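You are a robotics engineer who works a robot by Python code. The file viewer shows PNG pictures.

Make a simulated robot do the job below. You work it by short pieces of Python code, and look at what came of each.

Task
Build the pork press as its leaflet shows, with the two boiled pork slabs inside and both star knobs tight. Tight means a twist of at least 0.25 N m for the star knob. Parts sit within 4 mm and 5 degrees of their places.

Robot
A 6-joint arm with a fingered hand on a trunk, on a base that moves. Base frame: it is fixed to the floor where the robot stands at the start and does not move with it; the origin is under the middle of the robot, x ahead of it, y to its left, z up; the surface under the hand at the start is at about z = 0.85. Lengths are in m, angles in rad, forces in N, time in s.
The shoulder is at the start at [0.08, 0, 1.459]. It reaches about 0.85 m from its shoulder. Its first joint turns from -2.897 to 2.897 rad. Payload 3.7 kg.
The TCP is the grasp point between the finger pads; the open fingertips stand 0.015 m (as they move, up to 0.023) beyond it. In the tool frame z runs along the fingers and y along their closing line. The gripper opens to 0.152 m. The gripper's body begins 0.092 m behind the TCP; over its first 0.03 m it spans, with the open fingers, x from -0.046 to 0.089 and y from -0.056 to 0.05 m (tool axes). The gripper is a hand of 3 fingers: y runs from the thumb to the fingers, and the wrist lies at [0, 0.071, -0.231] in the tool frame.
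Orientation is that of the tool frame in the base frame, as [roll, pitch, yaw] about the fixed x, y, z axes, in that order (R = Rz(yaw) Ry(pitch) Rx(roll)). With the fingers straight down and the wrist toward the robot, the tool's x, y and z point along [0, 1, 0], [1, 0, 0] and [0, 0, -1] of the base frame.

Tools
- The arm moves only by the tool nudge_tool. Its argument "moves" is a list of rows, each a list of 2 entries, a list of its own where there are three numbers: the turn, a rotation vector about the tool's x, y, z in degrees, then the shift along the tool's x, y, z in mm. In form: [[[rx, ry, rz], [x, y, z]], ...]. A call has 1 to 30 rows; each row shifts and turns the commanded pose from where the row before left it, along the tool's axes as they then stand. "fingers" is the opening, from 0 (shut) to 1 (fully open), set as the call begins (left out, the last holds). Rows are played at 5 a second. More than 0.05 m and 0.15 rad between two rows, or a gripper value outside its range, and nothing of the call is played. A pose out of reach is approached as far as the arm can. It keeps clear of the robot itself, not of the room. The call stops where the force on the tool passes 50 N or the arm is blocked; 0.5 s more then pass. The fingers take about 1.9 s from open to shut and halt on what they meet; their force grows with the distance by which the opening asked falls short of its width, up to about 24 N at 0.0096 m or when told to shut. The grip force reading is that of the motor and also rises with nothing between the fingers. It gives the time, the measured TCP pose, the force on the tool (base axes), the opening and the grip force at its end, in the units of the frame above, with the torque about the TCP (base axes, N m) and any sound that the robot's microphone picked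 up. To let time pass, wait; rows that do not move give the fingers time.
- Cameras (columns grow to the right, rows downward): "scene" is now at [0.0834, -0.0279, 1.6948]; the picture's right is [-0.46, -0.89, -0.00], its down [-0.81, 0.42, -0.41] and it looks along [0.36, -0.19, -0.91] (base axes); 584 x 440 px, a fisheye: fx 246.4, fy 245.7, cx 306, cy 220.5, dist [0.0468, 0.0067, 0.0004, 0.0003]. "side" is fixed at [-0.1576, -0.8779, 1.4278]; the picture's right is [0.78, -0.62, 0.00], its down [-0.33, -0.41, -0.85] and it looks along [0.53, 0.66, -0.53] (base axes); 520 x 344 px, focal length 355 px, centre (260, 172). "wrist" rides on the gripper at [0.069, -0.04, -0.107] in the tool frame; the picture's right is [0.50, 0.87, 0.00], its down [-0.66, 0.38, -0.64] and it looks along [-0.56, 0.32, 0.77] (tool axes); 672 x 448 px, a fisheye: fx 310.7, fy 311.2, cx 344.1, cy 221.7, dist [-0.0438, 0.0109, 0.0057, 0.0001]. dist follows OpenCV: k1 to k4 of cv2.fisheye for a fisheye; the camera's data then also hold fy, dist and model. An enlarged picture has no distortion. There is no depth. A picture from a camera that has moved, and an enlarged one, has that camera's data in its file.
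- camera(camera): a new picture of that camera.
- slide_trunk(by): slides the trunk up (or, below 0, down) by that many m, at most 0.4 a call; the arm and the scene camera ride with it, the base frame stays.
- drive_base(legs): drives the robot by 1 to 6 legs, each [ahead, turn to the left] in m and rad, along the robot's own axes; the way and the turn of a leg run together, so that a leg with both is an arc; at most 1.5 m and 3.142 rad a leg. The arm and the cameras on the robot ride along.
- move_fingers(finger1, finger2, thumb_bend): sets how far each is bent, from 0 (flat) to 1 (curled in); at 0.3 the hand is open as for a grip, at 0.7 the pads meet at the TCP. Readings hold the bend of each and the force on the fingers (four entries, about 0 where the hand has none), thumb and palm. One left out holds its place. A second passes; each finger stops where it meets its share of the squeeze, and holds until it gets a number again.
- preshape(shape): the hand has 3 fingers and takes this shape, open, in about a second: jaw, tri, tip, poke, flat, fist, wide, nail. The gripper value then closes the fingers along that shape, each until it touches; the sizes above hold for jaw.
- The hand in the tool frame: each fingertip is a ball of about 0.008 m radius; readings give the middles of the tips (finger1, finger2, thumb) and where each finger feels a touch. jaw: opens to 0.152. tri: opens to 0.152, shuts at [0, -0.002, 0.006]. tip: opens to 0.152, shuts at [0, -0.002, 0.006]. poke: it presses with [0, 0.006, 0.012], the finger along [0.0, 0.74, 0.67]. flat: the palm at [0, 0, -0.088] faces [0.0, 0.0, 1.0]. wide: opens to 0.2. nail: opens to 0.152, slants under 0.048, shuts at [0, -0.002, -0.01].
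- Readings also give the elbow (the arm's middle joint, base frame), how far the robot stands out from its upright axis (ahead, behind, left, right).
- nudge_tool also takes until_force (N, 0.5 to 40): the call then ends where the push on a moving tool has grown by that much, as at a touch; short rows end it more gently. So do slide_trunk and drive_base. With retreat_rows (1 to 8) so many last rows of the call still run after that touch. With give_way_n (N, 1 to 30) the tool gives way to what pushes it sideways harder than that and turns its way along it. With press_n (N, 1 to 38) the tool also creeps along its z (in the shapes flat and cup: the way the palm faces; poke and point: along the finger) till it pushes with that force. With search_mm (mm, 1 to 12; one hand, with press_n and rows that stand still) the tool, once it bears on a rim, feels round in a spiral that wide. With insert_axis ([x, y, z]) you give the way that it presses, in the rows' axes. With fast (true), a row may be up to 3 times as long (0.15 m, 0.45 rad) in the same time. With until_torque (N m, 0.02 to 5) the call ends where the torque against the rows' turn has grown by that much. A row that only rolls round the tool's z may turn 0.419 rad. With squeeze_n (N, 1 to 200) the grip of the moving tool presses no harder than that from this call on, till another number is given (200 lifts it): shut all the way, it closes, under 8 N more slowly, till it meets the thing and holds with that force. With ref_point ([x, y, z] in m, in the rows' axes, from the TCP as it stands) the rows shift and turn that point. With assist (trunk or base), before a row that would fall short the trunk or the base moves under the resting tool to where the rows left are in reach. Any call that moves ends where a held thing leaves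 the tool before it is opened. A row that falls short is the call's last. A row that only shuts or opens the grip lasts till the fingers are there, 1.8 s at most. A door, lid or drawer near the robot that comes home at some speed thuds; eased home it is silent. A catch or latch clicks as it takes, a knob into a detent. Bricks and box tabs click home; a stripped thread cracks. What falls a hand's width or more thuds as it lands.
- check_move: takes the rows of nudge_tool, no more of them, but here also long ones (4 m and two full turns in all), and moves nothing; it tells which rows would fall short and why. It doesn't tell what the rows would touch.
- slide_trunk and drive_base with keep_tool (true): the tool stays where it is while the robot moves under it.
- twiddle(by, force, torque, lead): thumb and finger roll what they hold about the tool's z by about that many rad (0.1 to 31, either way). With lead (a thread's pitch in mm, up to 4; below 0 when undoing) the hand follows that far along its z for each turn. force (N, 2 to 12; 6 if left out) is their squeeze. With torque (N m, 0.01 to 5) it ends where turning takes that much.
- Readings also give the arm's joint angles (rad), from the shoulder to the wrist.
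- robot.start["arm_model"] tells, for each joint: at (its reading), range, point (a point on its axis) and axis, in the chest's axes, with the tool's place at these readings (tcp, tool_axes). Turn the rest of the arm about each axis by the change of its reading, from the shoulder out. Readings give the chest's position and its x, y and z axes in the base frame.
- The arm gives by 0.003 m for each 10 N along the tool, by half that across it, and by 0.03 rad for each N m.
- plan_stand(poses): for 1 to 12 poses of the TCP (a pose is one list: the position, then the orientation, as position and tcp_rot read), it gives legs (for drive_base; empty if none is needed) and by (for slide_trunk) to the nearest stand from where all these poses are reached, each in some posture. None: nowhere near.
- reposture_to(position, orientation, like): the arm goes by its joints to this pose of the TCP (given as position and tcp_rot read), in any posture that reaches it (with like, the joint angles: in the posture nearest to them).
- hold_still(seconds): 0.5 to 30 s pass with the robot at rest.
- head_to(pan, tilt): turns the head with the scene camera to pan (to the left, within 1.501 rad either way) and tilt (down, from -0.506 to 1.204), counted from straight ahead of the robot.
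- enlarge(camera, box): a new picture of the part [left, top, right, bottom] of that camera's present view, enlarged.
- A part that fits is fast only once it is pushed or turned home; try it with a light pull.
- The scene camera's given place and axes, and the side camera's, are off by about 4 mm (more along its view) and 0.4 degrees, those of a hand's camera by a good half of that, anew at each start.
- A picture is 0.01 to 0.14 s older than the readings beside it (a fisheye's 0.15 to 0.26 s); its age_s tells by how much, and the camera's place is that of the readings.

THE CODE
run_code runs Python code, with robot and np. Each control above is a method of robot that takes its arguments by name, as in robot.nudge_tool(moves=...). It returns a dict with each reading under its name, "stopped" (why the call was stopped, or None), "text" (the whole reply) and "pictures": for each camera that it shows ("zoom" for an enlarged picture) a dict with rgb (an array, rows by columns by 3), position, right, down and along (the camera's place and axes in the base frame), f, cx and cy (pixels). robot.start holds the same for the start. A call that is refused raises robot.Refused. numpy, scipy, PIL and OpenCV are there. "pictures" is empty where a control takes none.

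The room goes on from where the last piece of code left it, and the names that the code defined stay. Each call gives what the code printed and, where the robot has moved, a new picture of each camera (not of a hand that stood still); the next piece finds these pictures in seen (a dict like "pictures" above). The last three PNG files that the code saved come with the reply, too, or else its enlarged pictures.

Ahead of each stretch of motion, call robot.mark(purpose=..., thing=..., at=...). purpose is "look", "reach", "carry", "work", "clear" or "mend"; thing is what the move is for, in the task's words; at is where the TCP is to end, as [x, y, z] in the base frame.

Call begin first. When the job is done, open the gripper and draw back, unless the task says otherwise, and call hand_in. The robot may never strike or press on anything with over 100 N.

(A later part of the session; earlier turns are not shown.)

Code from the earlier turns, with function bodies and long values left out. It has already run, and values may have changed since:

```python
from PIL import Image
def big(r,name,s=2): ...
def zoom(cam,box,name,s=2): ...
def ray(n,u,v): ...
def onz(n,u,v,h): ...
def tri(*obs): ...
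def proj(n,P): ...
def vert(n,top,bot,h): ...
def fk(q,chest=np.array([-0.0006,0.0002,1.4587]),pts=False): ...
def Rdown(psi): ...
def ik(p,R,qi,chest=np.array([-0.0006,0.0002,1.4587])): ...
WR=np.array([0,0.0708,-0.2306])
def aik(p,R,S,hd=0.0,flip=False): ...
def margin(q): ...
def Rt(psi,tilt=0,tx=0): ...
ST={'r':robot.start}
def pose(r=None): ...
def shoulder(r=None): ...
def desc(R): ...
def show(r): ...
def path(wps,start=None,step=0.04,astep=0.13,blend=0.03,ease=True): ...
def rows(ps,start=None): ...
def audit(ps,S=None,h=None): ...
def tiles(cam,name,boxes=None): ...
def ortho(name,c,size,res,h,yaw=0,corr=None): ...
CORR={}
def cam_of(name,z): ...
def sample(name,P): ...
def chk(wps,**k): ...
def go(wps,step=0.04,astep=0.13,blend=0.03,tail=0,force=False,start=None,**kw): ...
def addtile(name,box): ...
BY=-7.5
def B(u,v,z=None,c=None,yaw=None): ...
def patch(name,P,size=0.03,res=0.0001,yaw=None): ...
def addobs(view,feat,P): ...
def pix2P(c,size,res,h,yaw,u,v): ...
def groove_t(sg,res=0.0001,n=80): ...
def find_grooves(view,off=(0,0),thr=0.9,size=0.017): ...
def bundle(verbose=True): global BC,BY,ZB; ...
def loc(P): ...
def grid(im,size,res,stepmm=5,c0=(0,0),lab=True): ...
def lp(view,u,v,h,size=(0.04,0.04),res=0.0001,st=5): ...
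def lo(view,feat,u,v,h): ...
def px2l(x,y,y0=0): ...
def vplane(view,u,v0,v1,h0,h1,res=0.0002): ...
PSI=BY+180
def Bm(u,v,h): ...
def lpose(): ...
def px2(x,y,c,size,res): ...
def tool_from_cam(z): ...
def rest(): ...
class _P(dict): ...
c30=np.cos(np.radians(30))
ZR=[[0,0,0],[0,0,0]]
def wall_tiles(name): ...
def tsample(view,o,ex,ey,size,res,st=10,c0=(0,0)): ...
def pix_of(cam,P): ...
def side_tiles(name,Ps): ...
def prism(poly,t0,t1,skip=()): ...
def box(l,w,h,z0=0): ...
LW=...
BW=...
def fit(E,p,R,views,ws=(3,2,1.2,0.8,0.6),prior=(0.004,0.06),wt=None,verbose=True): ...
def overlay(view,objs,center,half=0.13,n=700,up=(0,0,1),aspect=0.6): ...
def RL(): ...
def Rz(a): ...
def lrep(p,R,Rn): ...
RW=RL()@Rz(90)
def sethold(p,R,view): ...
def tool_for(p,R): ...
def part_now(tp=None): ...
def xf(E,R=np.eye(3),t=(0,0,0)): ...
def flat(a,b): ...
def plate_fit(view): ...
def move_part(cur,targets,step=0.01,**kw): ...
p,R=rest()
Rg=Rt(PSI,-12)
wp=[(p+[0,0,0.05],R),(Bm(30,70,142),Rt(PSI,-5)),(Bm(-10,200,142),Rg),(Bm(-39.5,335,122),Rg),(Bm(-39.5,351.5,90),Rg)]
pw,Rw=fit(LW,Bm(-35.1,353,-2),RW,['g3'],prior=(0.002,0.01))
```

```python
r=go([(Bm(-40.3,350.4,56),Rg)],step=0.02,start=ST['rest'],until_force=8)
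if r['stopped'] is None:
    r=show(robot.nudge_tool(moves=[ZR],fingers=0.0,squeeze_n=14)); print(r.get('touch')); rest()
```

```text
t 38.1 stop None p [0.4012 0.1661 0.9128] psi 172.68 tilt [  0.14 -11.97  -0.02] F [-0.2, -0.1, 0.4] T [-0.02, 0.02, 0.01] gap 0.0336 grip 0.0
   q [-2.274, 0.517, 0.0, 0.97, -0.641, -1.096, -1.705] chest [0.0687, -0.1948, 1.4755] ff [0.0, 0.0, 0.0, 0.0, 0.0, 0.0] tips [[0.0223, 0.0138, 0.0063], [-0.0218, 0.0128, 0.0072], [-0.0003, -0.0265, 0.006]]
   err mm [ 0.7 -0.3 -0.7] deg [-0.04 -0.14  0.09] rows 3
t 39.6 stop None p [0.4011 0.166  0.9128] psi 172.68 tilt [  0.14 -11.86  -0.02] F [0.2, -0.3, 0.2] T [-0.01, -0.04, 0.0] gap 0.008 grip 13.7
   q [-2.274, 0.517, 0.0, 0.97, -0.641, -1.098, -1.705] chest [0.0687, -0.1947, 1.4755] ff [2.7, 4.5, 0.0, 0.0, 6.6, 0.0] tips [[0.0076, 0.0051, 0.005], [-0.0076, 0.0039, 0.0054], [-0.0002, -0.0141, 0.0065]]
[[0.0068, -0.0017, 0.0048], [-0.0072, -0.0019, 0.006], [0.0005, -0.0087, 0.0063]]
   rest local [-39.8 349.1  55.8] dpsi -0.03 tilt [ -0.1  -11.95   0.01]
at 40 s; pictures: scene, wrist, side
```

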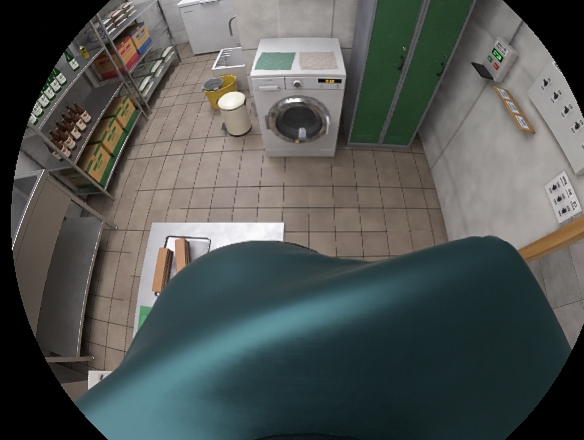

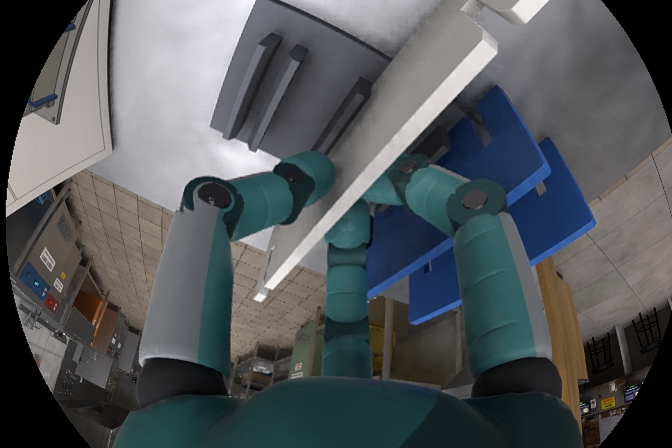

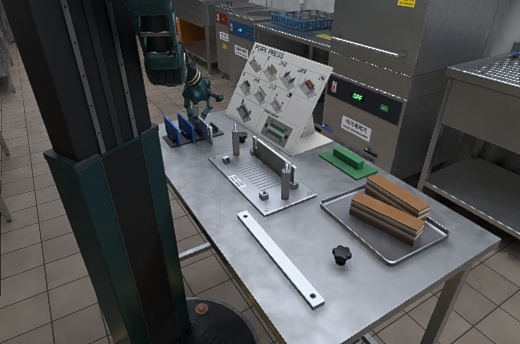

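```python
def tiny(): Image.new('RGB',(8,8)).save('o.png')
wall_tiles('g3'); pw,Rw=fit(LW,Bm(-35.5,352,-1),RW,['g3'],prior=(0.002,0.02)); lrep(pw,Rw,RW); sethold(pw,Rw,'g3')
robot.mark(purpose='carry',thing='long wall',at=Bm(-53.7,0,57).tolist())
wp=[tool_for(pw+[0,0,0.055],Rw),tool_for(Bm(-49.2,270,68),RW),tool_for(Bm(-49.2,20,68),RW),tool_for(Bm(-49.2,0,30),RW)]
r=go(wp,blend=0.02,start=ST['rest']); pw,Rw=part_now(); lrep(pw,Rw,RW)
def measure(E,pw,Rw,Rn,L=0.12,extra=([450,20,600,170],[330,220,440,330]),plate=True,cen=None):
    wall_tiles('g'); [addtile('g',list(b)) for b in extra]; CORR.pop('@g',None)
    side_tiles('gs',[pw+Rw@[x,0,z] for x in (-L,L) for z in (-0.03,.066)])
    p1,R1=fit(E,pw,Rw,['g'],ws=(4,3,2,1.2,0.8,0.6)); lrep(p1,R1,Rn); sethold(p1,R1,'g')
    if plate: plate_fit('g')
    pw,Rw=fit(E,p1,R1,['g','gs']); lrep(pw,Rw,Rn)
    ob=[(E,pw,Rw)]
    Image.fromarray(np.hstack([overlay('g',ob,pw+[0,0,0.03] if cen is None else cen,0.17,700,up=(-1,0,0),aspect=0.7),overlay('gs',ob,pw+[0,0,0.02],0.1,700,aspect=0.7)])).save('o.png')
    return pw,Rw
pw,Rw=measure(LW,pw,Rw,RW,extra=([450,20,600,170],[150,20,330,170]))
```

```text
g3 6 tiles 12.5s
   fit {'g3': (139, 0.05)}
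   part local [-35.2 350.5  -0.8] rot about u,v,z [-0.19  0.12 -0.62]
   in hand [10.4 -4.7 55.6] [   0.9 -167.9   -0.1]
t 42.5 stop None p [ 0.34   -0.1822  0.9431] psi 173.20 tilt [  0.14 -12.32  -0.02] F [-0.1, -0.7, -0.5] T [0.0, 0.0, 0.03] gap 0.0069 grip 14.0
   q [-1.492, -0.365, 0.0, 2.161, -0.105, -1.077, -2.665] chest [0.0688, -0.1949, 1.4755] ff [11.0, 11.7, 0.0, 0.0, 14.6, 0.0] tips [[0.0065, 0.0048, 0.0037], [-0.0058, 0.0042, 0.0049], [0.0005, -0.0126, 0.0062]]
   err mm [-2.1 -1.2 -1. ] deg [ 0.16 -0.14 -0.06] rows 12
   rest local [-55.3  -4.3  85.8] dpsi 0.40 tilt [  0.01 -12.21  -0.  ]
   part local [-50.6  -2.7  29.3] rot about u,v,z [ 0.07  0.01 -0.19]
g 6 tiles 15.0s
gs 2 tiles 1.8s
   fit {'g': (142, 0.05)}
   part local [-52.7  -2.4  30.2] rot about u,v,z [0.68 2.71 0.59]
   in hand [ 9.9 -2.6 54.8] [   0.2 -168.4    4. ]
   fit {'g': (389, 0.1)}
   part local [-0.5  0.6  0.4] rot about u,v,z [ 0.04  0.27 -0.11]
   fit {'g': (142, 0.05), 'gs': (117, 0.1)}
   part local [-52.3  -3.1  29.8] rot about u,v,z [0.57 2.46 0.71]
at 43 s; pictures: scene, wrist, side, o.png
```

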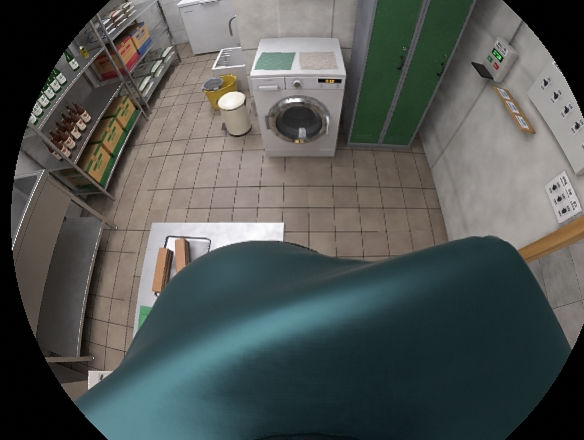

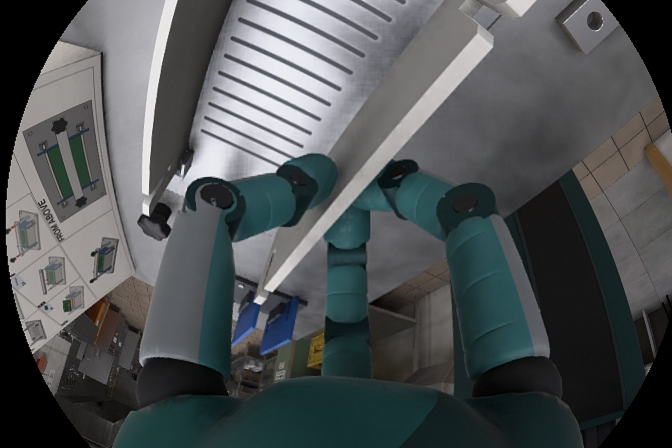

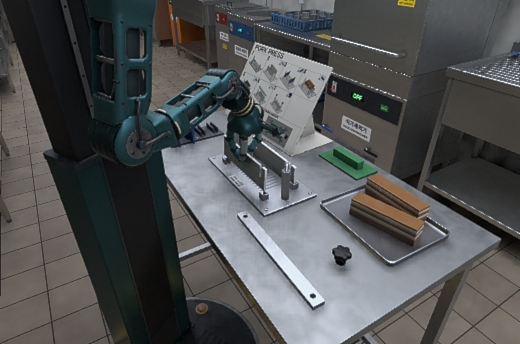

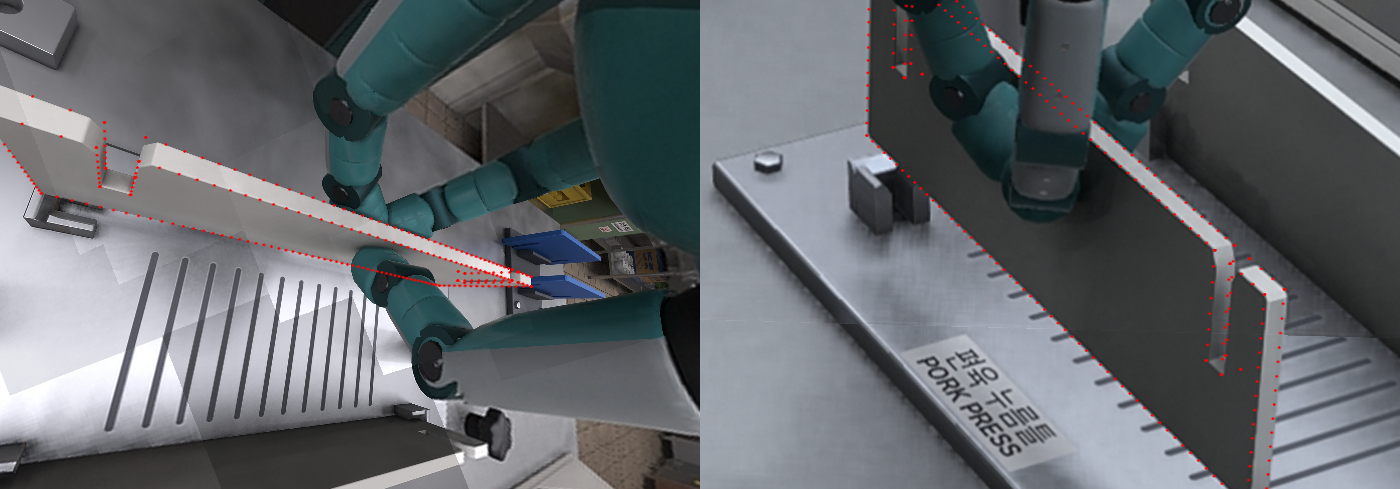

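```python
r=move_part((pw,Rw),[(Bm(-49.4,0,23),RW),(Bm(-49.4,0,-2.0),RW)],step=0.006,astep=0.03,until_force=6)
pw,Rw=part_now(); lrep(pw,Rw,RW)
side_tiles('gs2',[pw+Rw@[x,0,z] for x in (-.12,.12) for z in (0,.066)])
pw,Rw=fit(LW,pw,Rw,['gs2'],prior=(0.001,0.01)); lrep(pw,Rw,RW)
Image.fromarray(overlay('gs2',[(LW,Bm(-49.2,0,0),RW)],Bm(-49,0,25),0.12,900,aspect=0.8)).save('o.png')
```

```text
t 44.8 stop stopped in row 7: the force on the tool changed by as much as was asked; the commanded pose now lies on the row's line, as far along as the tool got p [ 0.3427 -0.1783  0.914 ] psi 172.66 tilt [  2.49 -11.58  -0.25] F [-0.5, -0.5, 0.5] T [-0.02, 0.0, -0.03] gap 0.0063 grip 13.8
   q [-1.555, -0.38, 0.0, 2.053, -0.201, -0.93, -2.557] chest [0.0685, -0.195, 1.4754] ff [13.9, 11.7, 0.0, 0.1, 17.2, 0.0] tips [[0.0065, 0.0048, 0.0037], [-0.0058, 0.0042, 0.0049], [0.0005, -0.0126, 0.0062]]
   err mm [1.4 1.5 2.6] deg [-0.06 -0.02  0.28] rows 7
   rest local [-54.1   1.1  56.7] dpsi 0.02 tilt [  2.44 -11.67  -0.25]
   part local [-49.1   2.5   1.2] rot about u,v,z [0.14 0.27 0.2 ]
gs2 2 tiles 1.8s
   fit {'gs2': (112, 0.05)}
   part local [-48.6   1.4  -0. ] rot about u,v,z [-0.01  0.83  0.1 ]
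at 45 s; pictures: scene, wrist, side, o.png
```

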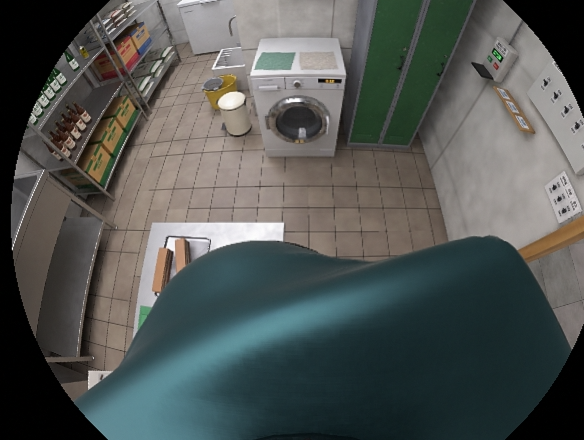

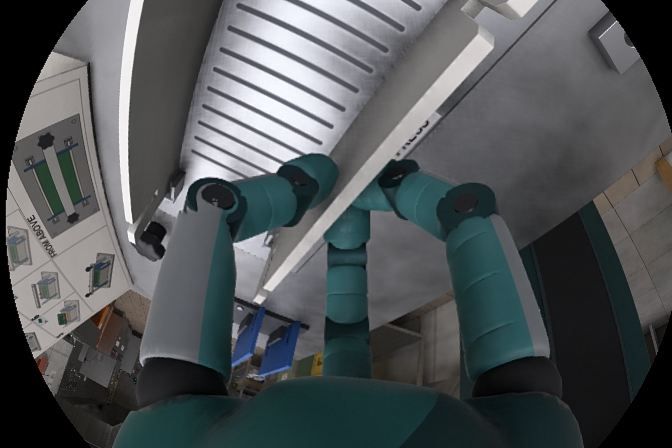

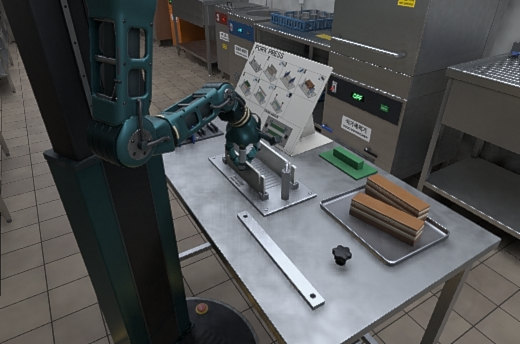

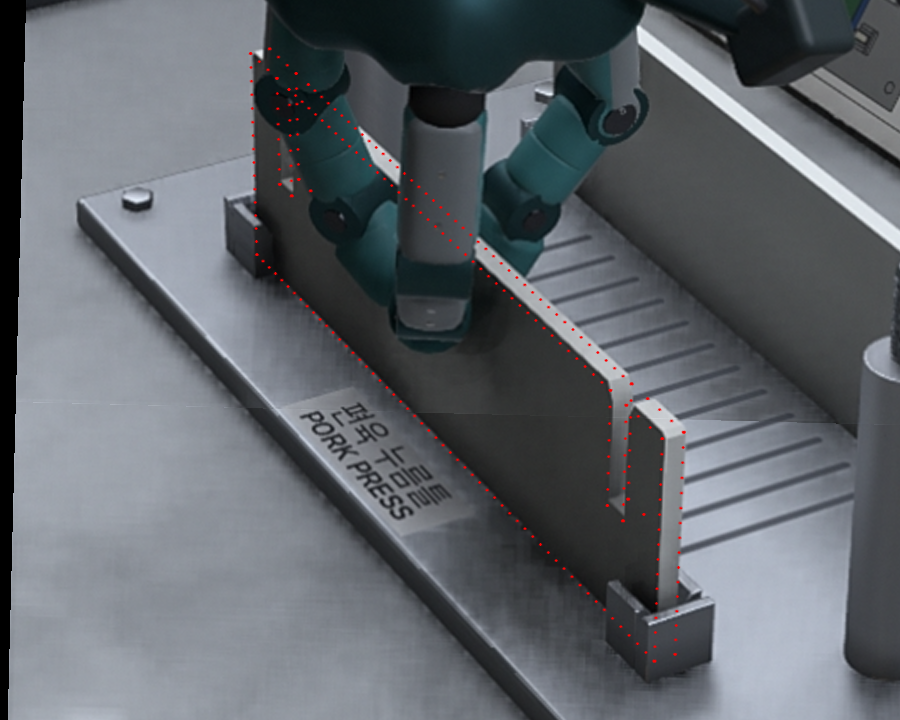

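```python
Image.fromarray(np.hstack([lp(v,185,-330,46,(0.22,0.22),0.0004,20) for v in ('w0','h3','s0')])).save('o.png')
Image.fromarray(np.hstack([lp(v,262,-70,-2,(0.14,0.22),0.0004,20) for v in ('w1','h3','s0')])).save('o2.png')
Image.fromarray(np.vstack([lp(v,-100,-300,2,(0.14,0.40),0.0004,20) for v in ('w1','h3','s0')])).save('o3.png')
```

```text
at 45 s; pictures: o.png, o2.png, o3.png
```

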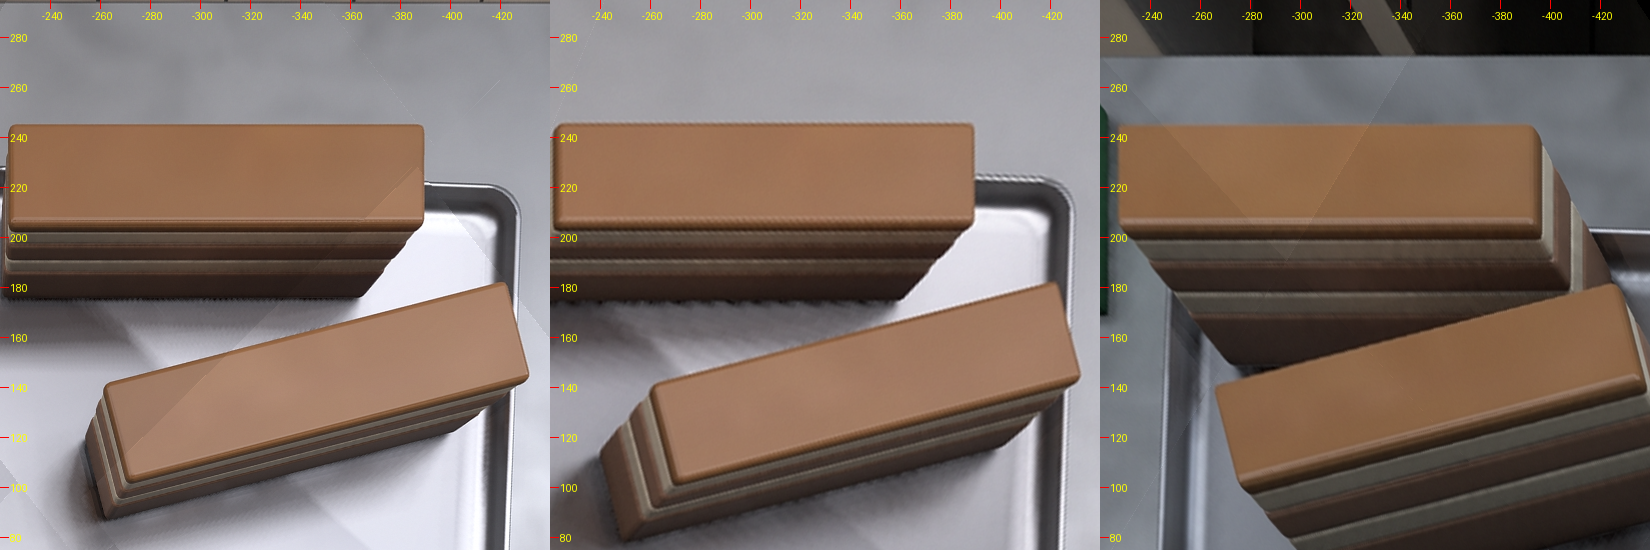

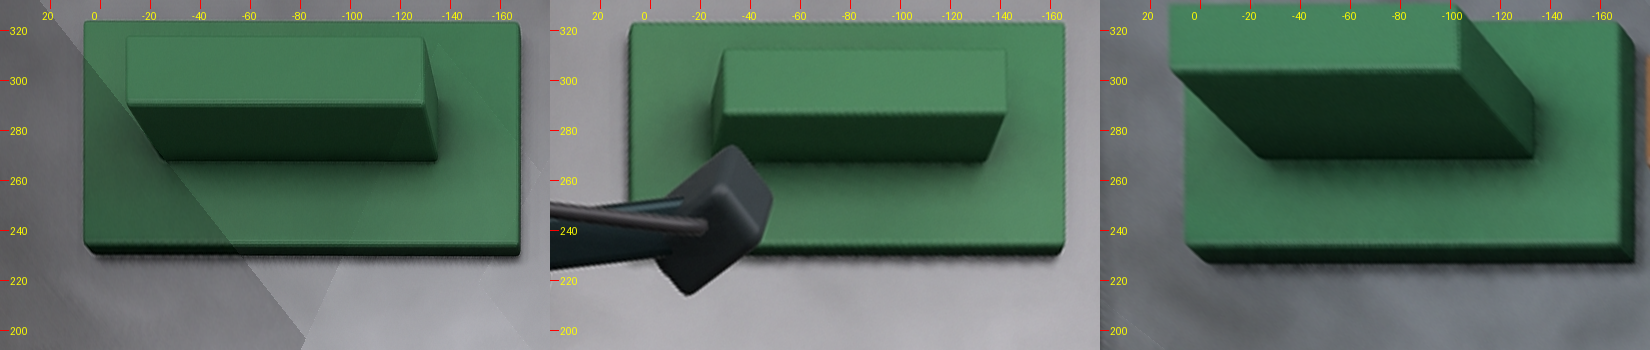

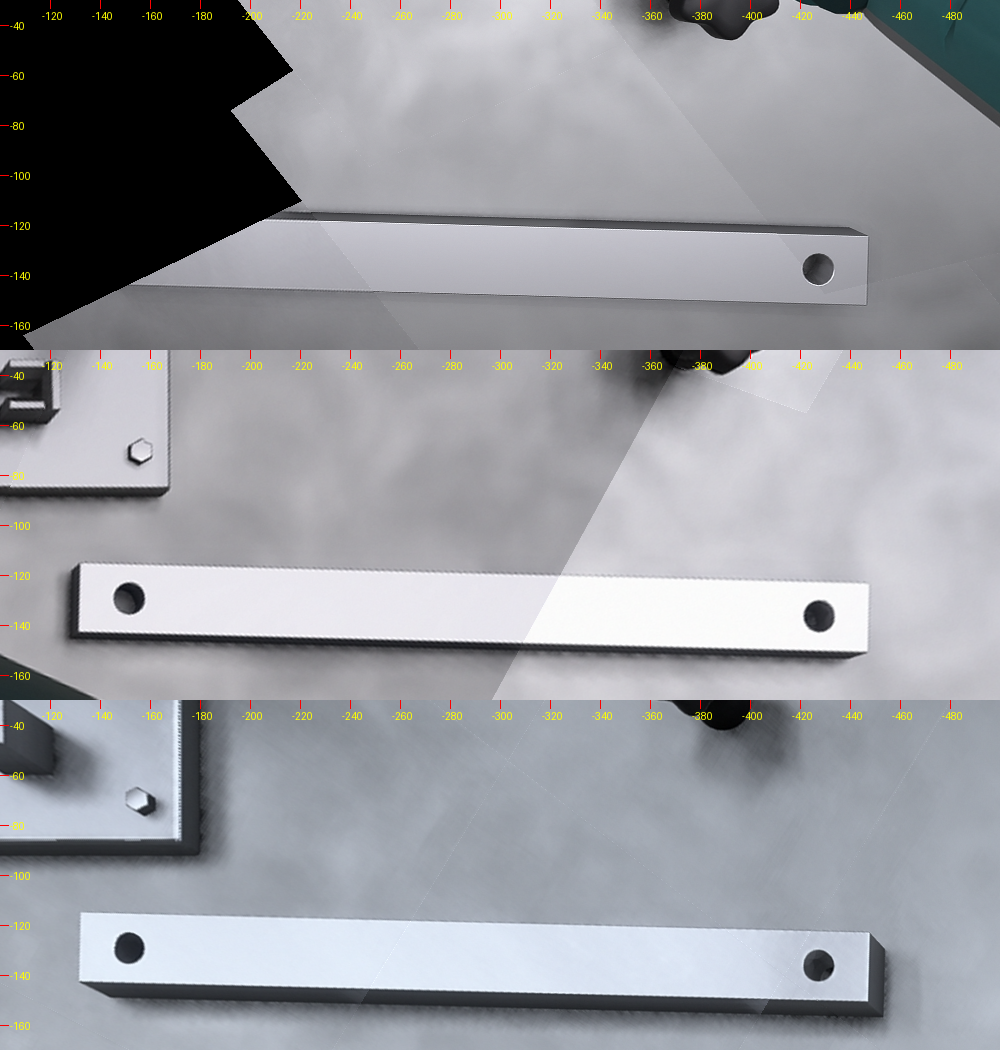

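```python
P0=BY+180
tasks={
 'blueL':[(Bm(-90,353,58),P0),(Bm(-90,353,130),P0),(Bm(0,96,60),P0-90),(Bm(0,96,135),P0-90)],
 'blueR_a':[(Bm(-131,353,58),P0-180),(Bm(-131,353,95),P0-180),(Bm(0,-96,60),P0-270),(Bm(0,-96,135),P0-270)],
 'blueR_place':[(Bm(0,-96,60),P0-270),(Bm(0,-96,135),P0-270)],
 'pork':[(Bm(133,-348,38),P0+14),(Bm(214,-306,38),P0),(Bm(214,-306,120),P0),(Bm(-32,0,80),P0),(Bm(13,0,80),P0),(Bm(-32,0,130),P0)],
 'green':[(Bm(272,-80,20),P0),(Bm(272,-80,100),P0),(Bm(-7,0,76),P0),(Bm(-7,0,110),P0)],
 'bar':[(Bm(-140,-290,6),P0),(Bm(-140,-290,130),P0),(Bm(-7,0,100),P0),(Bm(-7,0,135),P0)]}
YS=np.arange(-0.15,0.13,0.03)
for nm,T in tasks.items():
    print(nm)
    for sx in (0.04,0.08,0.12,0.16,0.19):
        row=[]
        for sy in YS:
            best=(0,0,0)
            for tl in ((0,) if nm=='bar' else (0,-10,10,-20,20,-30,30)):
                Rs=[Rt(ps,tl) for p,ps in T]
                for sg in (1,-1):
                    ms=[]
                    for (p,ps),R in zip(T,Rs):
                        mm=-1
                        for sz in (1.475,1.44,1.40,1.35,1.3):
                            q=aik(np.array(p),R,np.array([sx,sy,sz]))
                            if q is not None and (np.sign(q[6])==sg or abs(q[6])<1.5): mm=max(mm,margin(q))
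                        ms.append(mm)
                        if mm<0: break
                    m=min(ms)
                    if m>best[0]+0.03: best=(m,tl,sg)
            row.append(f"{best[0]:4.2f}{'+' if best[2]>0 else '-'}{best[1]:<4d}" if best[0]>0 else '    .    ')
        print(f'{sx:5.2f}',' '.join(row))
print('     ',' '.join(f'{y:6.2f}   ' for y in YS))
```

```text
blueL
 0.04 0.14--30  0.20--30  0.27--30  0.34--30  0.42--30  0.47--30  0.39--20  0.30--10  0.25-0    0.21-0   
 0.08 0.08--30  0.15--30  0.23--30  0.32--30  0.41--30  0.39--30  0.35--20  0.33--20  0.31--10  0.26-0   
 0.12     .     0.10--30  0.20--30  0.30--30  0.34--30  0.30--20  0.27--20  0.25--10  0.23-0    0.23-0   
 0.16     .         .     0.14--30  0.28--30  0.25--20  0.24--20  0.22--10  0.21--30  0.19-0    0.19-10  
 0.19     .         .     0.08--30  0.23--30  0.21--20  0.20--10  0.18--10  0.19-0    0.15-0    0.18-10  
blueR_a
 0.04 0.10+30   0.04+30       .         .         .         .         .         .         .         .    
 0.08 0.10+30   0.05+30       .         .         .         .         .         .         .         .    
 0.12     .         .         .         .         .         .         .         .         .         .    
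 0.16     .         .         .         .         .         .         .         .         .         .    
 0.19     .         .         .         .         .         .         .         .         .         .    
blueR_place
 0.04 0.17+30   0.13+30   0.09+30   0.06+30   0.04+30       .     0.03+30   0.04+30   0.07+30   0.12+20  
 0.08 0.10+30   0.05+30       .         .         .         .         .         .         .         .    
 0.12     .         .         .         .         .         .         .         .         .         .    
 0.16     .         .         .         .         .         .         .         .         .         .    
 0.19     .         .         .         .         .         .         .         .         .         .    
pork
 0.04     .     0.04+30   0.10+30       .         .         .         .         .         .         .    
 0.08     .     0.04+30   0.11+30   0.11+20   0.12+30       .         .         .         .         .    
 0.12 0.10+-20  0.12+-10  0.13+0    0.14+10   0.21+20   0.24+30       .         .         .         .    
 0.16 0.21+-20  0.21+-10  0.25+-10  0.24+0    0.24+10   0.28+20   0.34+30       .         .         .    
 0.19 0.21+-20  0.25+-20  0.21+-10  0.19+0    0.20+0    0.24+10   0.27+20   0.27+30       .         .    
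green
 0.04     .         .         .         .         .         .         .         .         .         .    
 0.08 0.09+-30  0.11+-20  0.14+-10  0.17+0    0.21+10   0.21+20   0.10+30       .         .         .    
 0.12 0.16+-30  0.18+-20  0.26+-20  0.30+-10  0.33+0    0.35+0    0.36+10   0.38+20   0.29+30       .    
 0.16 0.26+-30  0.28+-20  0.35+-20  0.40+-10  0.40+0    0.41+0    0.41+0    0.45+10   0.49+20   0.50+30  
 0.19 0.30+-30  0.39+-30  0.38+-20  0.37+-10  0.43+-10  0.40+0    0.47+0    0.49+0    0.53+10   0.56+20  
bar
 0.04     .         .         .     0.10+0    0.18+0    0.26+0    0.33+0    0.39+0    0.39+0        .    
 0.08     .         .     0.06+0    0.15+0    0.24+0    0.31+0    0.38+0    0.45+0    0.44+0        .    
 0.12     .         .     0.11+0    0.22+0    0.31+0    0.37+0    0.42+0    0.50+0    0.43+0    0.05+0   
 0.16     .     0.06+0    0.19+0    0.22+0    0.26+0    0.31+0    0.37+0    0.44+0    0.40+0    0.07+0   
 0.19     .     0.11+0    0.14+0    0.18+0    0.22+0    0.27+0    0.33+0    0.41+0    0.37+0    0.03+0   
       -0.15     -0.12     -0.09     -0.06     -0.03      0.00      0.03      0.06      0.09      0.12
at 45 s; pictures: none, as the robot has not moved
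```

```python
f1=np.array([c30,0.5,0])
Image.fromarray(np.vstack([np.hstack([tsample(v,np.array([0,-45,-40]),[0,1,0],[0,0,-1],(100,120),0.25,10,(40,45)) for v in ('g','w3','w0')]),
 np.hstack([tsample(v,45*f1+[0,0,-40],-f1,[0,0,-1],(100,120),0.25,10,(40,45)) for v in ('g','w3','w0')])])).save('o.png')
```

```text
at 45 s; pictures: o.png
```

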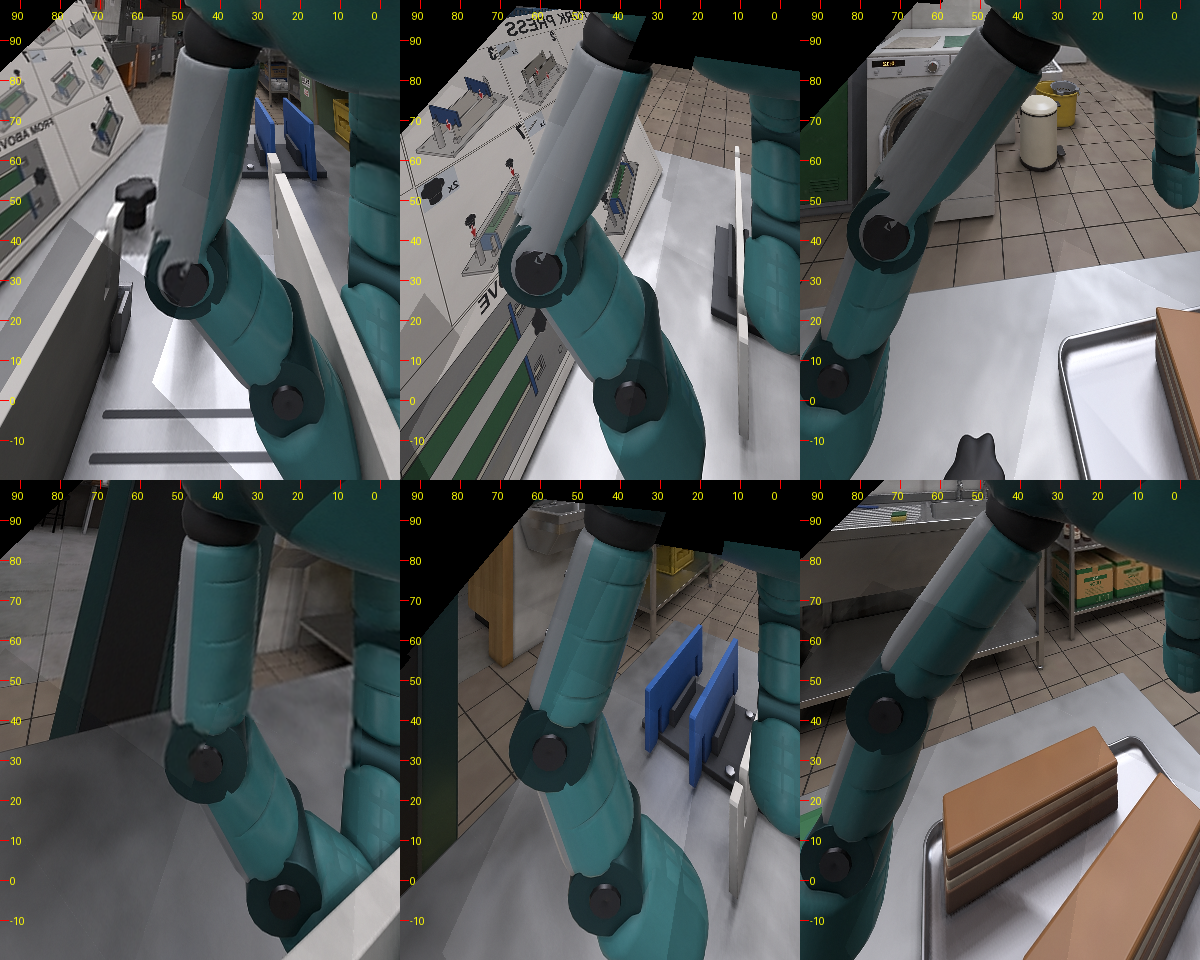

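```python
robot.mark(purpose='clear',thing='long wall',at=Bm(-54,0,125).tolist())
r=show(robot.nudge_tool(moves=[ZR],fingers=0.23))
p,R=rest()
r=go([(p+[0,0,0.07],R)],start=(p,R))
robot.mark(purpose='reach',thing='blue end wall',at=Bm(-90,353,60).tolist())
r=show(robot.drive_base(legs=[[-0.25,0],[0.14,1.12]])); print(r['robot x, y, heading'],shoulder(),r['stands out'])
```

```text
t 46.2 stop None p [ 0.3428 -0.178   0.9137] psi 172.76 tilt [  2.55 -11.58  -0.26] F [0.7, -0.3, -0.8] T [-0.04, -0.01, 0.02] gap 0.0364 grip 0.2
   q [-1.555, -0.38, 0.0, 2.051, -0.201, -0.929, -2.557] chest [0.0684, -0.1949, 1.4755] ff [0.0, 0.0, 0.0, 0.0, 0.0, 0.0] tips [[0.0217, 0.0128, 0.0056], [-0.0223, 0.0129, 0.0058], [0.0, -0.0268, 0.0068]]
   rest local [-54.    1.4  56.3] dpsi 0.07 tilt [  2.48 -11.67  -0.25]
t 47.2 stop None p [ 0.3425 -0.1782  0.983 ] psi 172.76 tilt [  2.55 -11.58  -0.26] F [-1.0, -0.5, -0.4] T [-0.01, 0.0, -0.02] gap 0.036 grip 0.1
   q [-1.555, -0.361, 0.0, 2.304, -0.173, -1.196, -2.616] chest [0.0687, -0.1948, 1.4755] ff [0.0, 0.0, 0.0, 0.0, 0.1, 0.0] tips [[0.0217, 0.0128, 0.0056], [-0.0223, 0.0129, 0.0058], [0.0, -0.0268, 0.0068]]
   err mm [ 0.  -0.2 -0.9] deg [-0.09 -0.06  0.02] rows 3
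t 51.9 stop None p [0.189  0.2186 0.9839] psi -121.87 tilt [  2.55 -11.58  -0.26] F [0.0, 0.0, -0.4] T [-0.03, -0.01, 0.0] gap 0.036 grip 0.1
   q [-1.557, -0.356, 0.0, 2.3, -0.173, -1.199, -2.615] chest [0.0896, -0.0368, 1.4759] ff [0.0, 0.1, 0.1, 0.0, 0.0, 0.1] tips [[0.0217, 0.0128, 0.0056], [-0.0223, 0.0129, 0.0058], [0.0, -0.0268, 0.0068]]
[0.0888, -0.0354, -0.086] (array([ 0.1693, -0.0437,  1.4759]), -0.086) [0.268, 0.268, 0.325, 0.304]
at 52 s; pictures: scene, wrist, side
```

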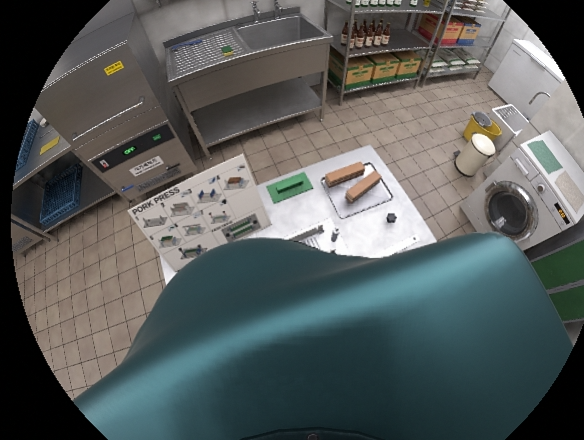

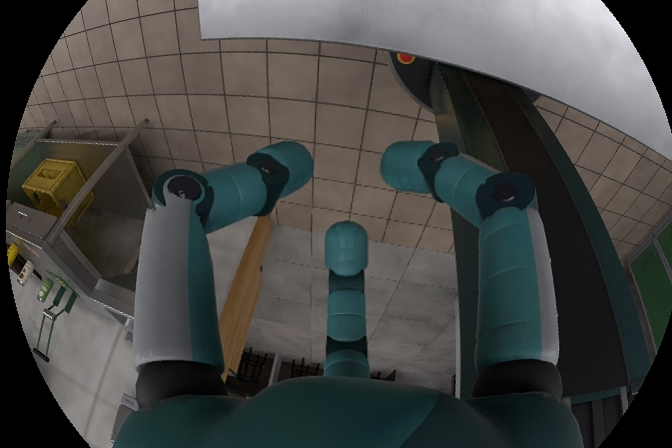

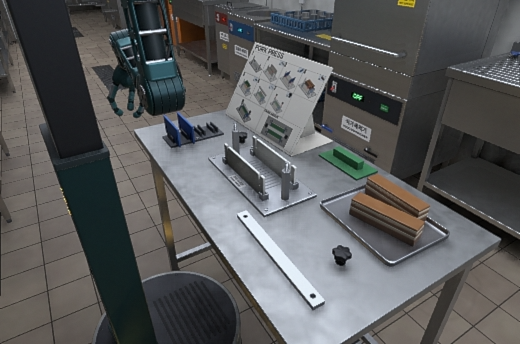

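```python
for tl in (-12,-16,-20):
    print(tl); audit([(Bm(-90,352,62),Rt(P0,tl)),(Bm(-90,352,135),Rt(P0,tl)),(Bm(-100,200,140),Rt(P0-40,tl)),(Bm(-90,110,140),Rt(P0-80,tl)),(Bm(-40,96,140),Rt(P0-90,tl)),(Bm(0,96,136),Rt(P0-90,tl)),(Bm(0,96,62),Rt(P0-90,tl)),(Bm(-140,352,62),Rt(P0,tl)),(Bm(-140,352,135),Rt(P0,tl)),(Bm(-12,-87,136),Rt(P0-90,tl))])
```

```text
-12
[0.351 0.174 0.92 ] 173 [-1.12 -0.26  2.   -0.58 -1.29 -1.86] 0.57
[0.351 0.174 0.993] 173 [-1.12 -0.23  2.25 -0.56 -1.54 -2.02] 0.32
[0.322 0.025 0.998] 133 [-0.99 -0.54  2.46 -0.74 -1.78 -1.55] 0.10
[ 0.321 -0.066  0.998] 93 [-0.52 -0.55  2.47 -0.77 -1.93 -1.39] 0.08
[ 0.368 -0.086  0.998] 83 [-0.3  -0.36  2.37 -0.79 -1.95 -1.49] 0.05
[ 0.408 -0.091  0.994] 83 [-0.23 -0.24  2.27 -0.78 -1.92 -1.54] 0.08
[ 0.408 -0.091  0.92 ] 83 [-0.23 -0.28  2.01 -0.73 -1.71 -1.34] 0.30
[0.302 0.181 0.92 ] 173 [-1.36 -0.31  2.03 -0.66 -1.42 -1.66] 0.54
[0.302 0.181 0.993] 173 [-1.36 -0.27  2.28 -0.66 -1.65 -1.84] 0.28
[ 0.373 -0.271  0.994] 83 [ 0.66 -0.18  2.21 -0.45 -1.46 -2.19] 0.35
-16
[0.351 0.174 0.92 ] 173 [-1.09 -0.31  2.02 -0.56 -1.2  -1.84] 0.55
[0.351 0.174 0.993] 173 [-1.09 -0.27  2.27 -0.52 -1.45 -1.99] 0.29
[0.322 0.025 0.998] 133 [-1.01 -0.6   2.47 -0.74 -1.71 -1.46] 0.09
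[ 0.321 -0.066  0.998] 93 [-0.58 -0.6   2.47 -0.78 -1.88 -1.27] 0.09
[ 0.368 -0.086  0.998] 83 [-0.33 -0.41  2.38 -0.79 -1.9  -1.39] 0.11
[ 0.408 -0.091  0.994] 83 [-0.25 -0.29  2.29 -0.78 -1.86 -1.46] 0.14
[ 0.408 -0.091  0.92 ] 83 [-0.25 -0.33  2.03 -0.75 -1.65 -1.26] 0.36
[0.302 0.181 0.92 ] 173 [-1.35 -0.35  2.05 -0.66 -1.34 -1.61] 0.52
[0.302 0.181 0.993] 173 [-1.35 -0.32  2.31 -0.64 -1.57 -1.79] 0.26
[ 0.373 -0.271  0.994] 83 [ 0.7  -0.22  2.23 -0.4  -1.38 -2.18] 0.33
-20
[0.351 0.174 0.92 ] 173 [-1.06 -0.35  2.03 -0.53 -1.11 -1.81] 0.54
[0.351 0.174 0.993] 173 [-1.06 -0.32  2.29 -0.48 -1.36 -1.96] 0.28
[0.322 0.025 0.998] 133 [-1.05 -0.66  2.47 -0.76 -1.63 -1.35] 0.09
[ 0.321 -0.066  0.998] 93 [-0.66 -0.65  2.47 -0.8  -1.85 -1.13] 0.09
[ 0.368 -0.086  0.998] 83 [-0.37 -0.47  2.39 -0.8  -1.84 -1.29] 0.16
[ 0.408 -0.091  0.994] 83 [-0.28 -0.35  2.31 -0.79 -1.8  -1.38] 0.20
[ 0.408 -0.091  0.92 ] 83 [-0.28 -0.37  2.04 -0.77 -1.6  -1.17] 0.41
[0.302 0.181 0.92 ] 173 [-1.33 -0.4   2.06 -0.66 -1.25 -1.56] 0.51
[0.302 0.181 0.993] 173 [-1.33 -0.38  2.32 -0.62 -1.48 -1.73] 0.24
[ 0.373 -0.271  0.994] 83 [ 0.74 -0.26  2.25 -0.34 -1.29 -2.17] 0.32
at 52 s; pictures: none, as the robot has not moved
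```

```python
Rg=Rt(P0,-16); p,R=rest()
r=go([(Bm(-100,355,120),Rt(P0+5,-16)),(Bm(-90,350.5,92),Rg)],step=0.045,blend=0.02,start=(p,R)); rest()
wall_tiles('g'); CORR.pop('@g',None)
pw,Rw=fit(BW,Bm(-85.5,352.5,-2),RW,['g'],prior=(0.002,0.01)); lrep(pw,Rw,RW)
Image.fromarray(overlay('g',[(BW,pw,Rw)],pw+[0,0,0.05],0.12,700,up=(-1,0,0))).save('o.png')
```

```text
rest local [-256.5  375.4  127.1] dpsi -24.49 tilt [  2.51 -11.63  -0.26]
t 54.4 stop None p [0.3536 0.1721 0.9507] psi 172.92 tilt [  0.09 -16.04  -0.01] F [-0.5, -0.2, 0.7] T [-0.01, 0.0, 0.01] gap 0.036 grip 0.0
   q [-1.077, -0.307, 0.0, 2.136, -0.527, -1.3, -1.918] chest [0.0899, -0.0367, 1.4759] ff [0.0, 0.0, 0.1, 0.0, 0.0, 0.1] tips [[0.0217, 0.0128, 0.0056], [-0.0223, 0.0129, 0.0058], [0.0, -0.0268, 0.0068]]
   err mm [ 2.3 -0.8  1.2] deg [ 0.03 -0.09  0.25] rows 10
   rest local [-87.7 349.1  94.3] dpsi 0.17 tilt [  0.03 -16.18  -0.  ]
g 6 tiles 14.2s
   fit {'g': (116, 0.05)}
   part local [-83.3 351.4  -0.6] rot about u,v,z [ 0.11 -0.06 -0.19]
at 54 s; pictures: scene, wrist, side, o.png
```

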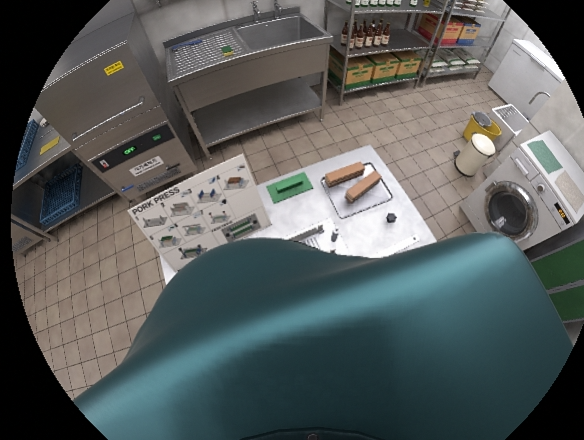

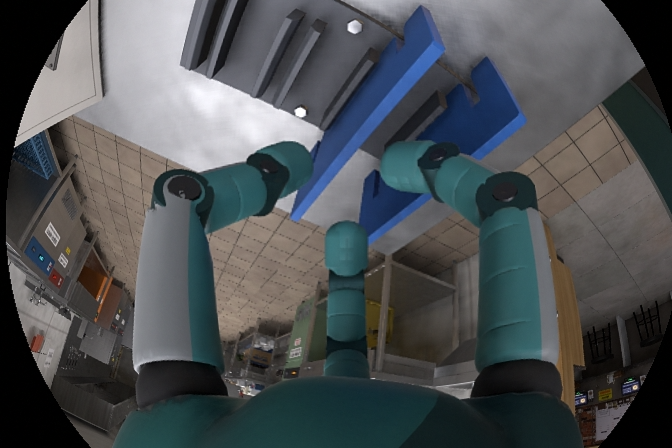

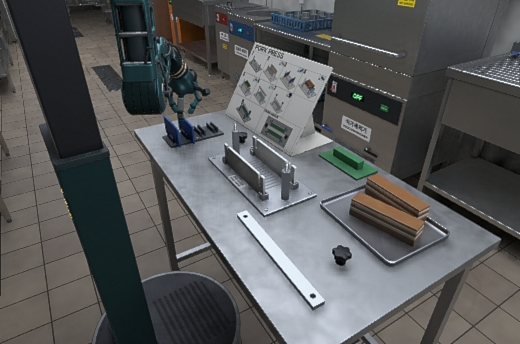

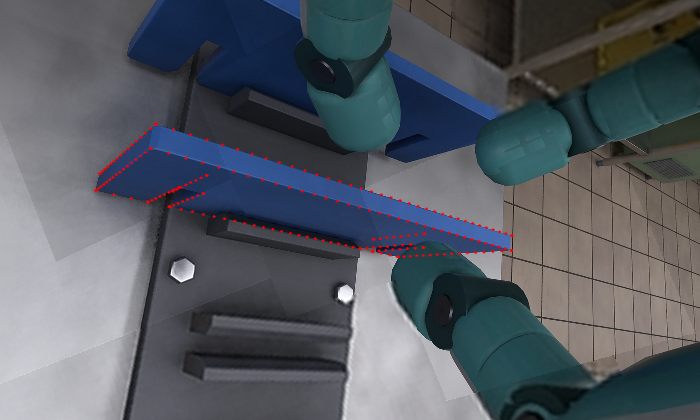

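```python
r=go([(Bm(-87.8,349.8,59),Rt(P0-0.1,-16))],step=0.02,start=ST['rest'],until_force=8)
if r['stopped'] is None:
    r=show(robot.nudge_tool(moves=[ZR],fingers=0.0,squeeze_n=14)); print(r.get('touch')); rest()
    wall_tiles('g'); pw,Rw=fit(BW,pw,Rw,['g'],prior=(0.002,0.02)); lrep(pw,Rw,RW); sethold(pw,Rw,'g'); tiny()
    RB=RL()
    for name,wp in dict(a=[tool_for(pw+[0,0,0.045],Rw),tool_for(Bm(-75,280,78),RW@Rz(-10)),tool_for(Bm(-75,150,80),RW@Rz(-45)),tool_for(Bm(-45,85,80),RW@Rz(-80)),tool_for(Bm(0,91.8,79),RB)],
                        b=[tool_for(pw+[0,0,0.045],Rw),tool_for(Bm(-50,280,100),RW@Rz(-15)),tool_for(Bm(-10,150,124),RW@Rz(-65)),tool_for(Bm(0,95,124),RB),tool_for(Bm(0,91.8,79),RB)]).items():
        ps=path(wp,blend=0.02,start=ST['rest']); print(name,robot.check_move(moves=rows(ps,ST['rest']))['text'].split('\n')[0]); audit(ps)
```

```text
t 56.3 stop None p [0.3517 0.172  0.9152] psi 172.33 tilt [  0.14 -15.99  -0.02] F [-0.3, 0.0, -0.7] T [0.01, -0.03, 0.0] gap 0.036 grip 0.1
   q [-1.087, -0.314, 0.0, 2.004, -0.564, -1.189, -1.826] chest [0.0899, -0.0367, 1.4759] ff [0.0, 0.0, 0.0, 0.0, 0.0, 0.1] tips [[0.0217, 0.0128, 0.0056], [-0.0223, 0.0129, 0.0058], [0.0, -0.0268, 0.0068]]
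   err mm [-1.7  0.1 -1.3] deg [-0.03 -0.14 -0.24] rows 3
t 58.0 stop None p [0.3516 0.1719 0.9153] psi 172.33 tilt [  0.14 -15.99  -0.02] F [-0.3, 0.5, 0.5] T [-0.02, -0.01, 0.04] gap 0.0094 grip 0.2
   q [-1.087, -0.314, 0.0, 2.004, -0.562, -1.189, -1.826] chest [0.09, -0.0366, 1.4759] ff [0.1, 0.9, 0.0, 0.0, 0.9, 0.0] tips [[0.0107, 0.0069, 0.0061], [-0.0091, 0.0048, 0.0073], [-0.0001, -0.0154, 0.0061]]
[None, [-0.0095, -0.0015, 0.0077], [0.0004, -0.0081, 0.0059]]
   rest local [-89.9 349.6  57.9] dpsi -0.25 tilt [  0.05 -16.1   -0.01]
g 6 tiles 12.6s
   fit {'g': (88, 0.06)}
   part local [-81.8 349.2   1.2] rot about u,v,z [-1.59 -3.32  0.92]
   in hand [16.  -8.1 54.4] [  -2.3 -162.3   -4.4]
a would fall short: row 5, 6, 7, 8, 9 (row 5: the arm would meet the robot's body; short by 0.023 m and 0.105 rad; another posture of the arm reaches the last pose; with assist the robot looks for a place from which the rows are in reach)
[0.351 0.172 0.935] 172 [-1.09 -0.31  2.08 -0.55 -1.25 -1.87] 0.49
[0.351 0.158 0.966] 170 [-1.05 -0.33  2.21 -0.52 -1.35 -1.92] 0.35
[0.352 0.123 0.983] 165 [-0.93 -0.4   2.32 -0.47 -1.38 -1.96] 0.24
[0.351 0.091 0.993] 159 [-0.82 -0.46  2.4  -0.45 -1.4  -1.97] 0.17
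[0.348 0.065 0.993] 151 [-0.76 -0.52  2.43 -0.49 -1.41 -1.89] 0.14
[0.344 0.038 0.994] 144 [-0.69 -0.57  2.45 -0.52 -1.41 -1.83] 0.11
[0.341 0.012 0.994] 137 [-0.58 -0.62  2.47 -0.53 -1.4  -1.8 ] 0.09
[ 0.338 -0.015  0.994] 129 [-0.45 -0.65  2.49 -0.53 -1.37 -1.79] 0.08
[ 0.34  -0.034  0.995] 122 [-0.36 -0.65  2.49 -0.54 -1.39 -1.76] 0.08
[ 0.345 -0.048  0.995] 115 [-0.31 -0.63  2.48 -0.57 -1.45 -1.71] 0.09
[ 0.35  -0.061  0.995] 107 [-0.26 -0.6   2.47 -0.6  -1.5  -1.65] 0.10
[ 0.355 -0.075  0.995] 100 [-0.21 -0.56  2.45 -0.63 -1.56 -1.6 ] 0.11
[ 0.362 -0.088  0.995] 93 [-0.17 -0.51  2.43 -0.66 -1.64 -1.55] 0.13
[ 0.39  -0.091  0.994] 85 [-0.19 -0.39  2.37 -0.7  -1.77 -1.48] 0.20
[ 0.407 -0.09   0.994] 82 [-0.2  -0.32  2.32 -0.72 -1.83 -1.44] 0.18
b every row is in reach
[0.351 0.172 0.935] 172 [-1.09 -0.31  2.08 -0.55 -1.25 -1.87] 0.49
[0.355 0.161 0.968] 170 [-1.05 -0.32  2.21 -0.52 -1.36 -1.93] 0.36
[0.366 0.131 0.991] 164 [-0.92 -0.34  2.32 -0.48 -1.43 -1.97] 0.25
[0.376 0.102 1.011] 157 [-0.79 -0.35  2.41 -0.45 -1.5  -2.02] 0.16
[0.38  0.081 1.018] 150 [-0.73 -0.37  2.44 -0.48 -1.55 -1.98] 0.12
[0.384 0.062 1.021] 142 [-0.68 -0.38  2.46 -0.52 -1.59 -1.92] 0.10
[0.388 0.043 1.025] 135 [-0.63 -0.38  2.48 -0.56 -1.64 -1.87] 0.08
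[0.392 0.024 1.028] 128 [-0.58 -0.38  2.49 -0.59 -1.69 -1.82] 0.07
[0.395 0.005 1.032] 121 [-0.52 -0.37  2.5  -0.62 -1.73 -1.78] 0.06
[ 0.399 -0.014  1.035] 113 [-0.45 -0.35  2.51 -0.65 -1.78 -1.75] 0.06
[ 0.402 -0.033  1.038] 106 [-0.39 -0.33  2.51 -0.68 -1.83 -1.72] 0.06
[ 0.404 -0.049  1.039] 99 [-0.34 -0.32  2.5  -0.71 -1.88 -1.67] 0.07
[ 0.405 -0.065  1.039] 91 [-0.29 -0.29  2.48 -0.74 -1.92 -1.63] 0.08
[ 0.407 -0.081  1.038] 84 [-0.24 -0.27  2.46 -0.76 -1.97 -1.58] 0.04
[ 0.407 -0.089  1.013] 82 [-0.21 -0.3   2.38 -0.74 -1.9  -1.49] 0.11
[ 0.407 -0.09   0.994] 82 [-0.2  -0.32  2.32 -0.72 -1.83 -1.44] 0.18
at 58 s; pictures: scene, wrist, side, o.png
```

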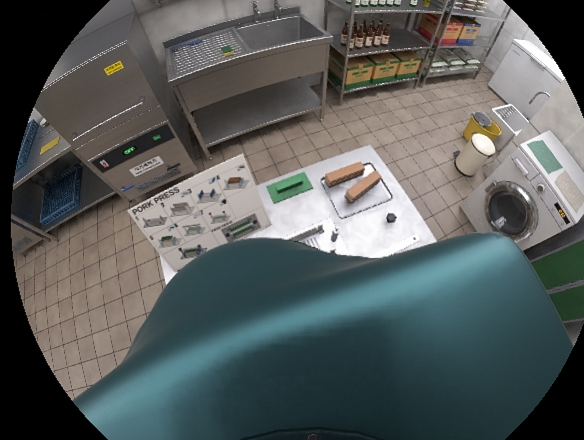

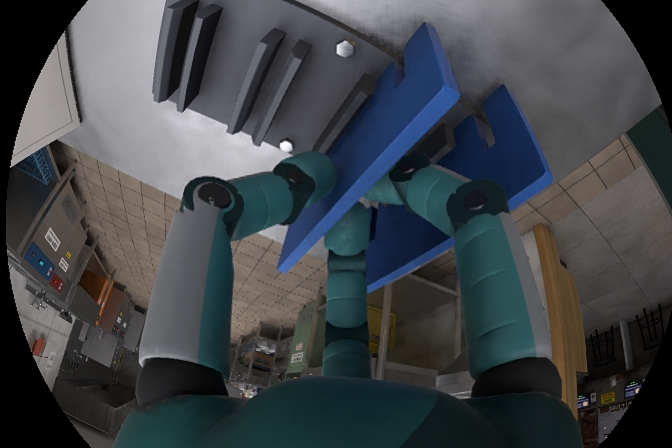

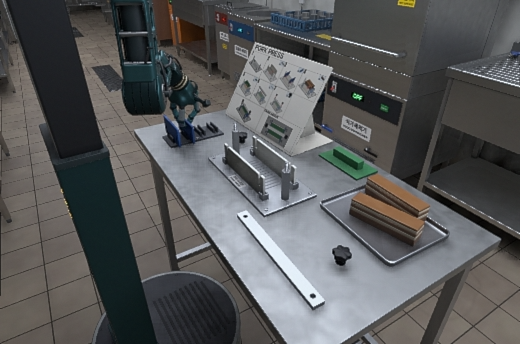

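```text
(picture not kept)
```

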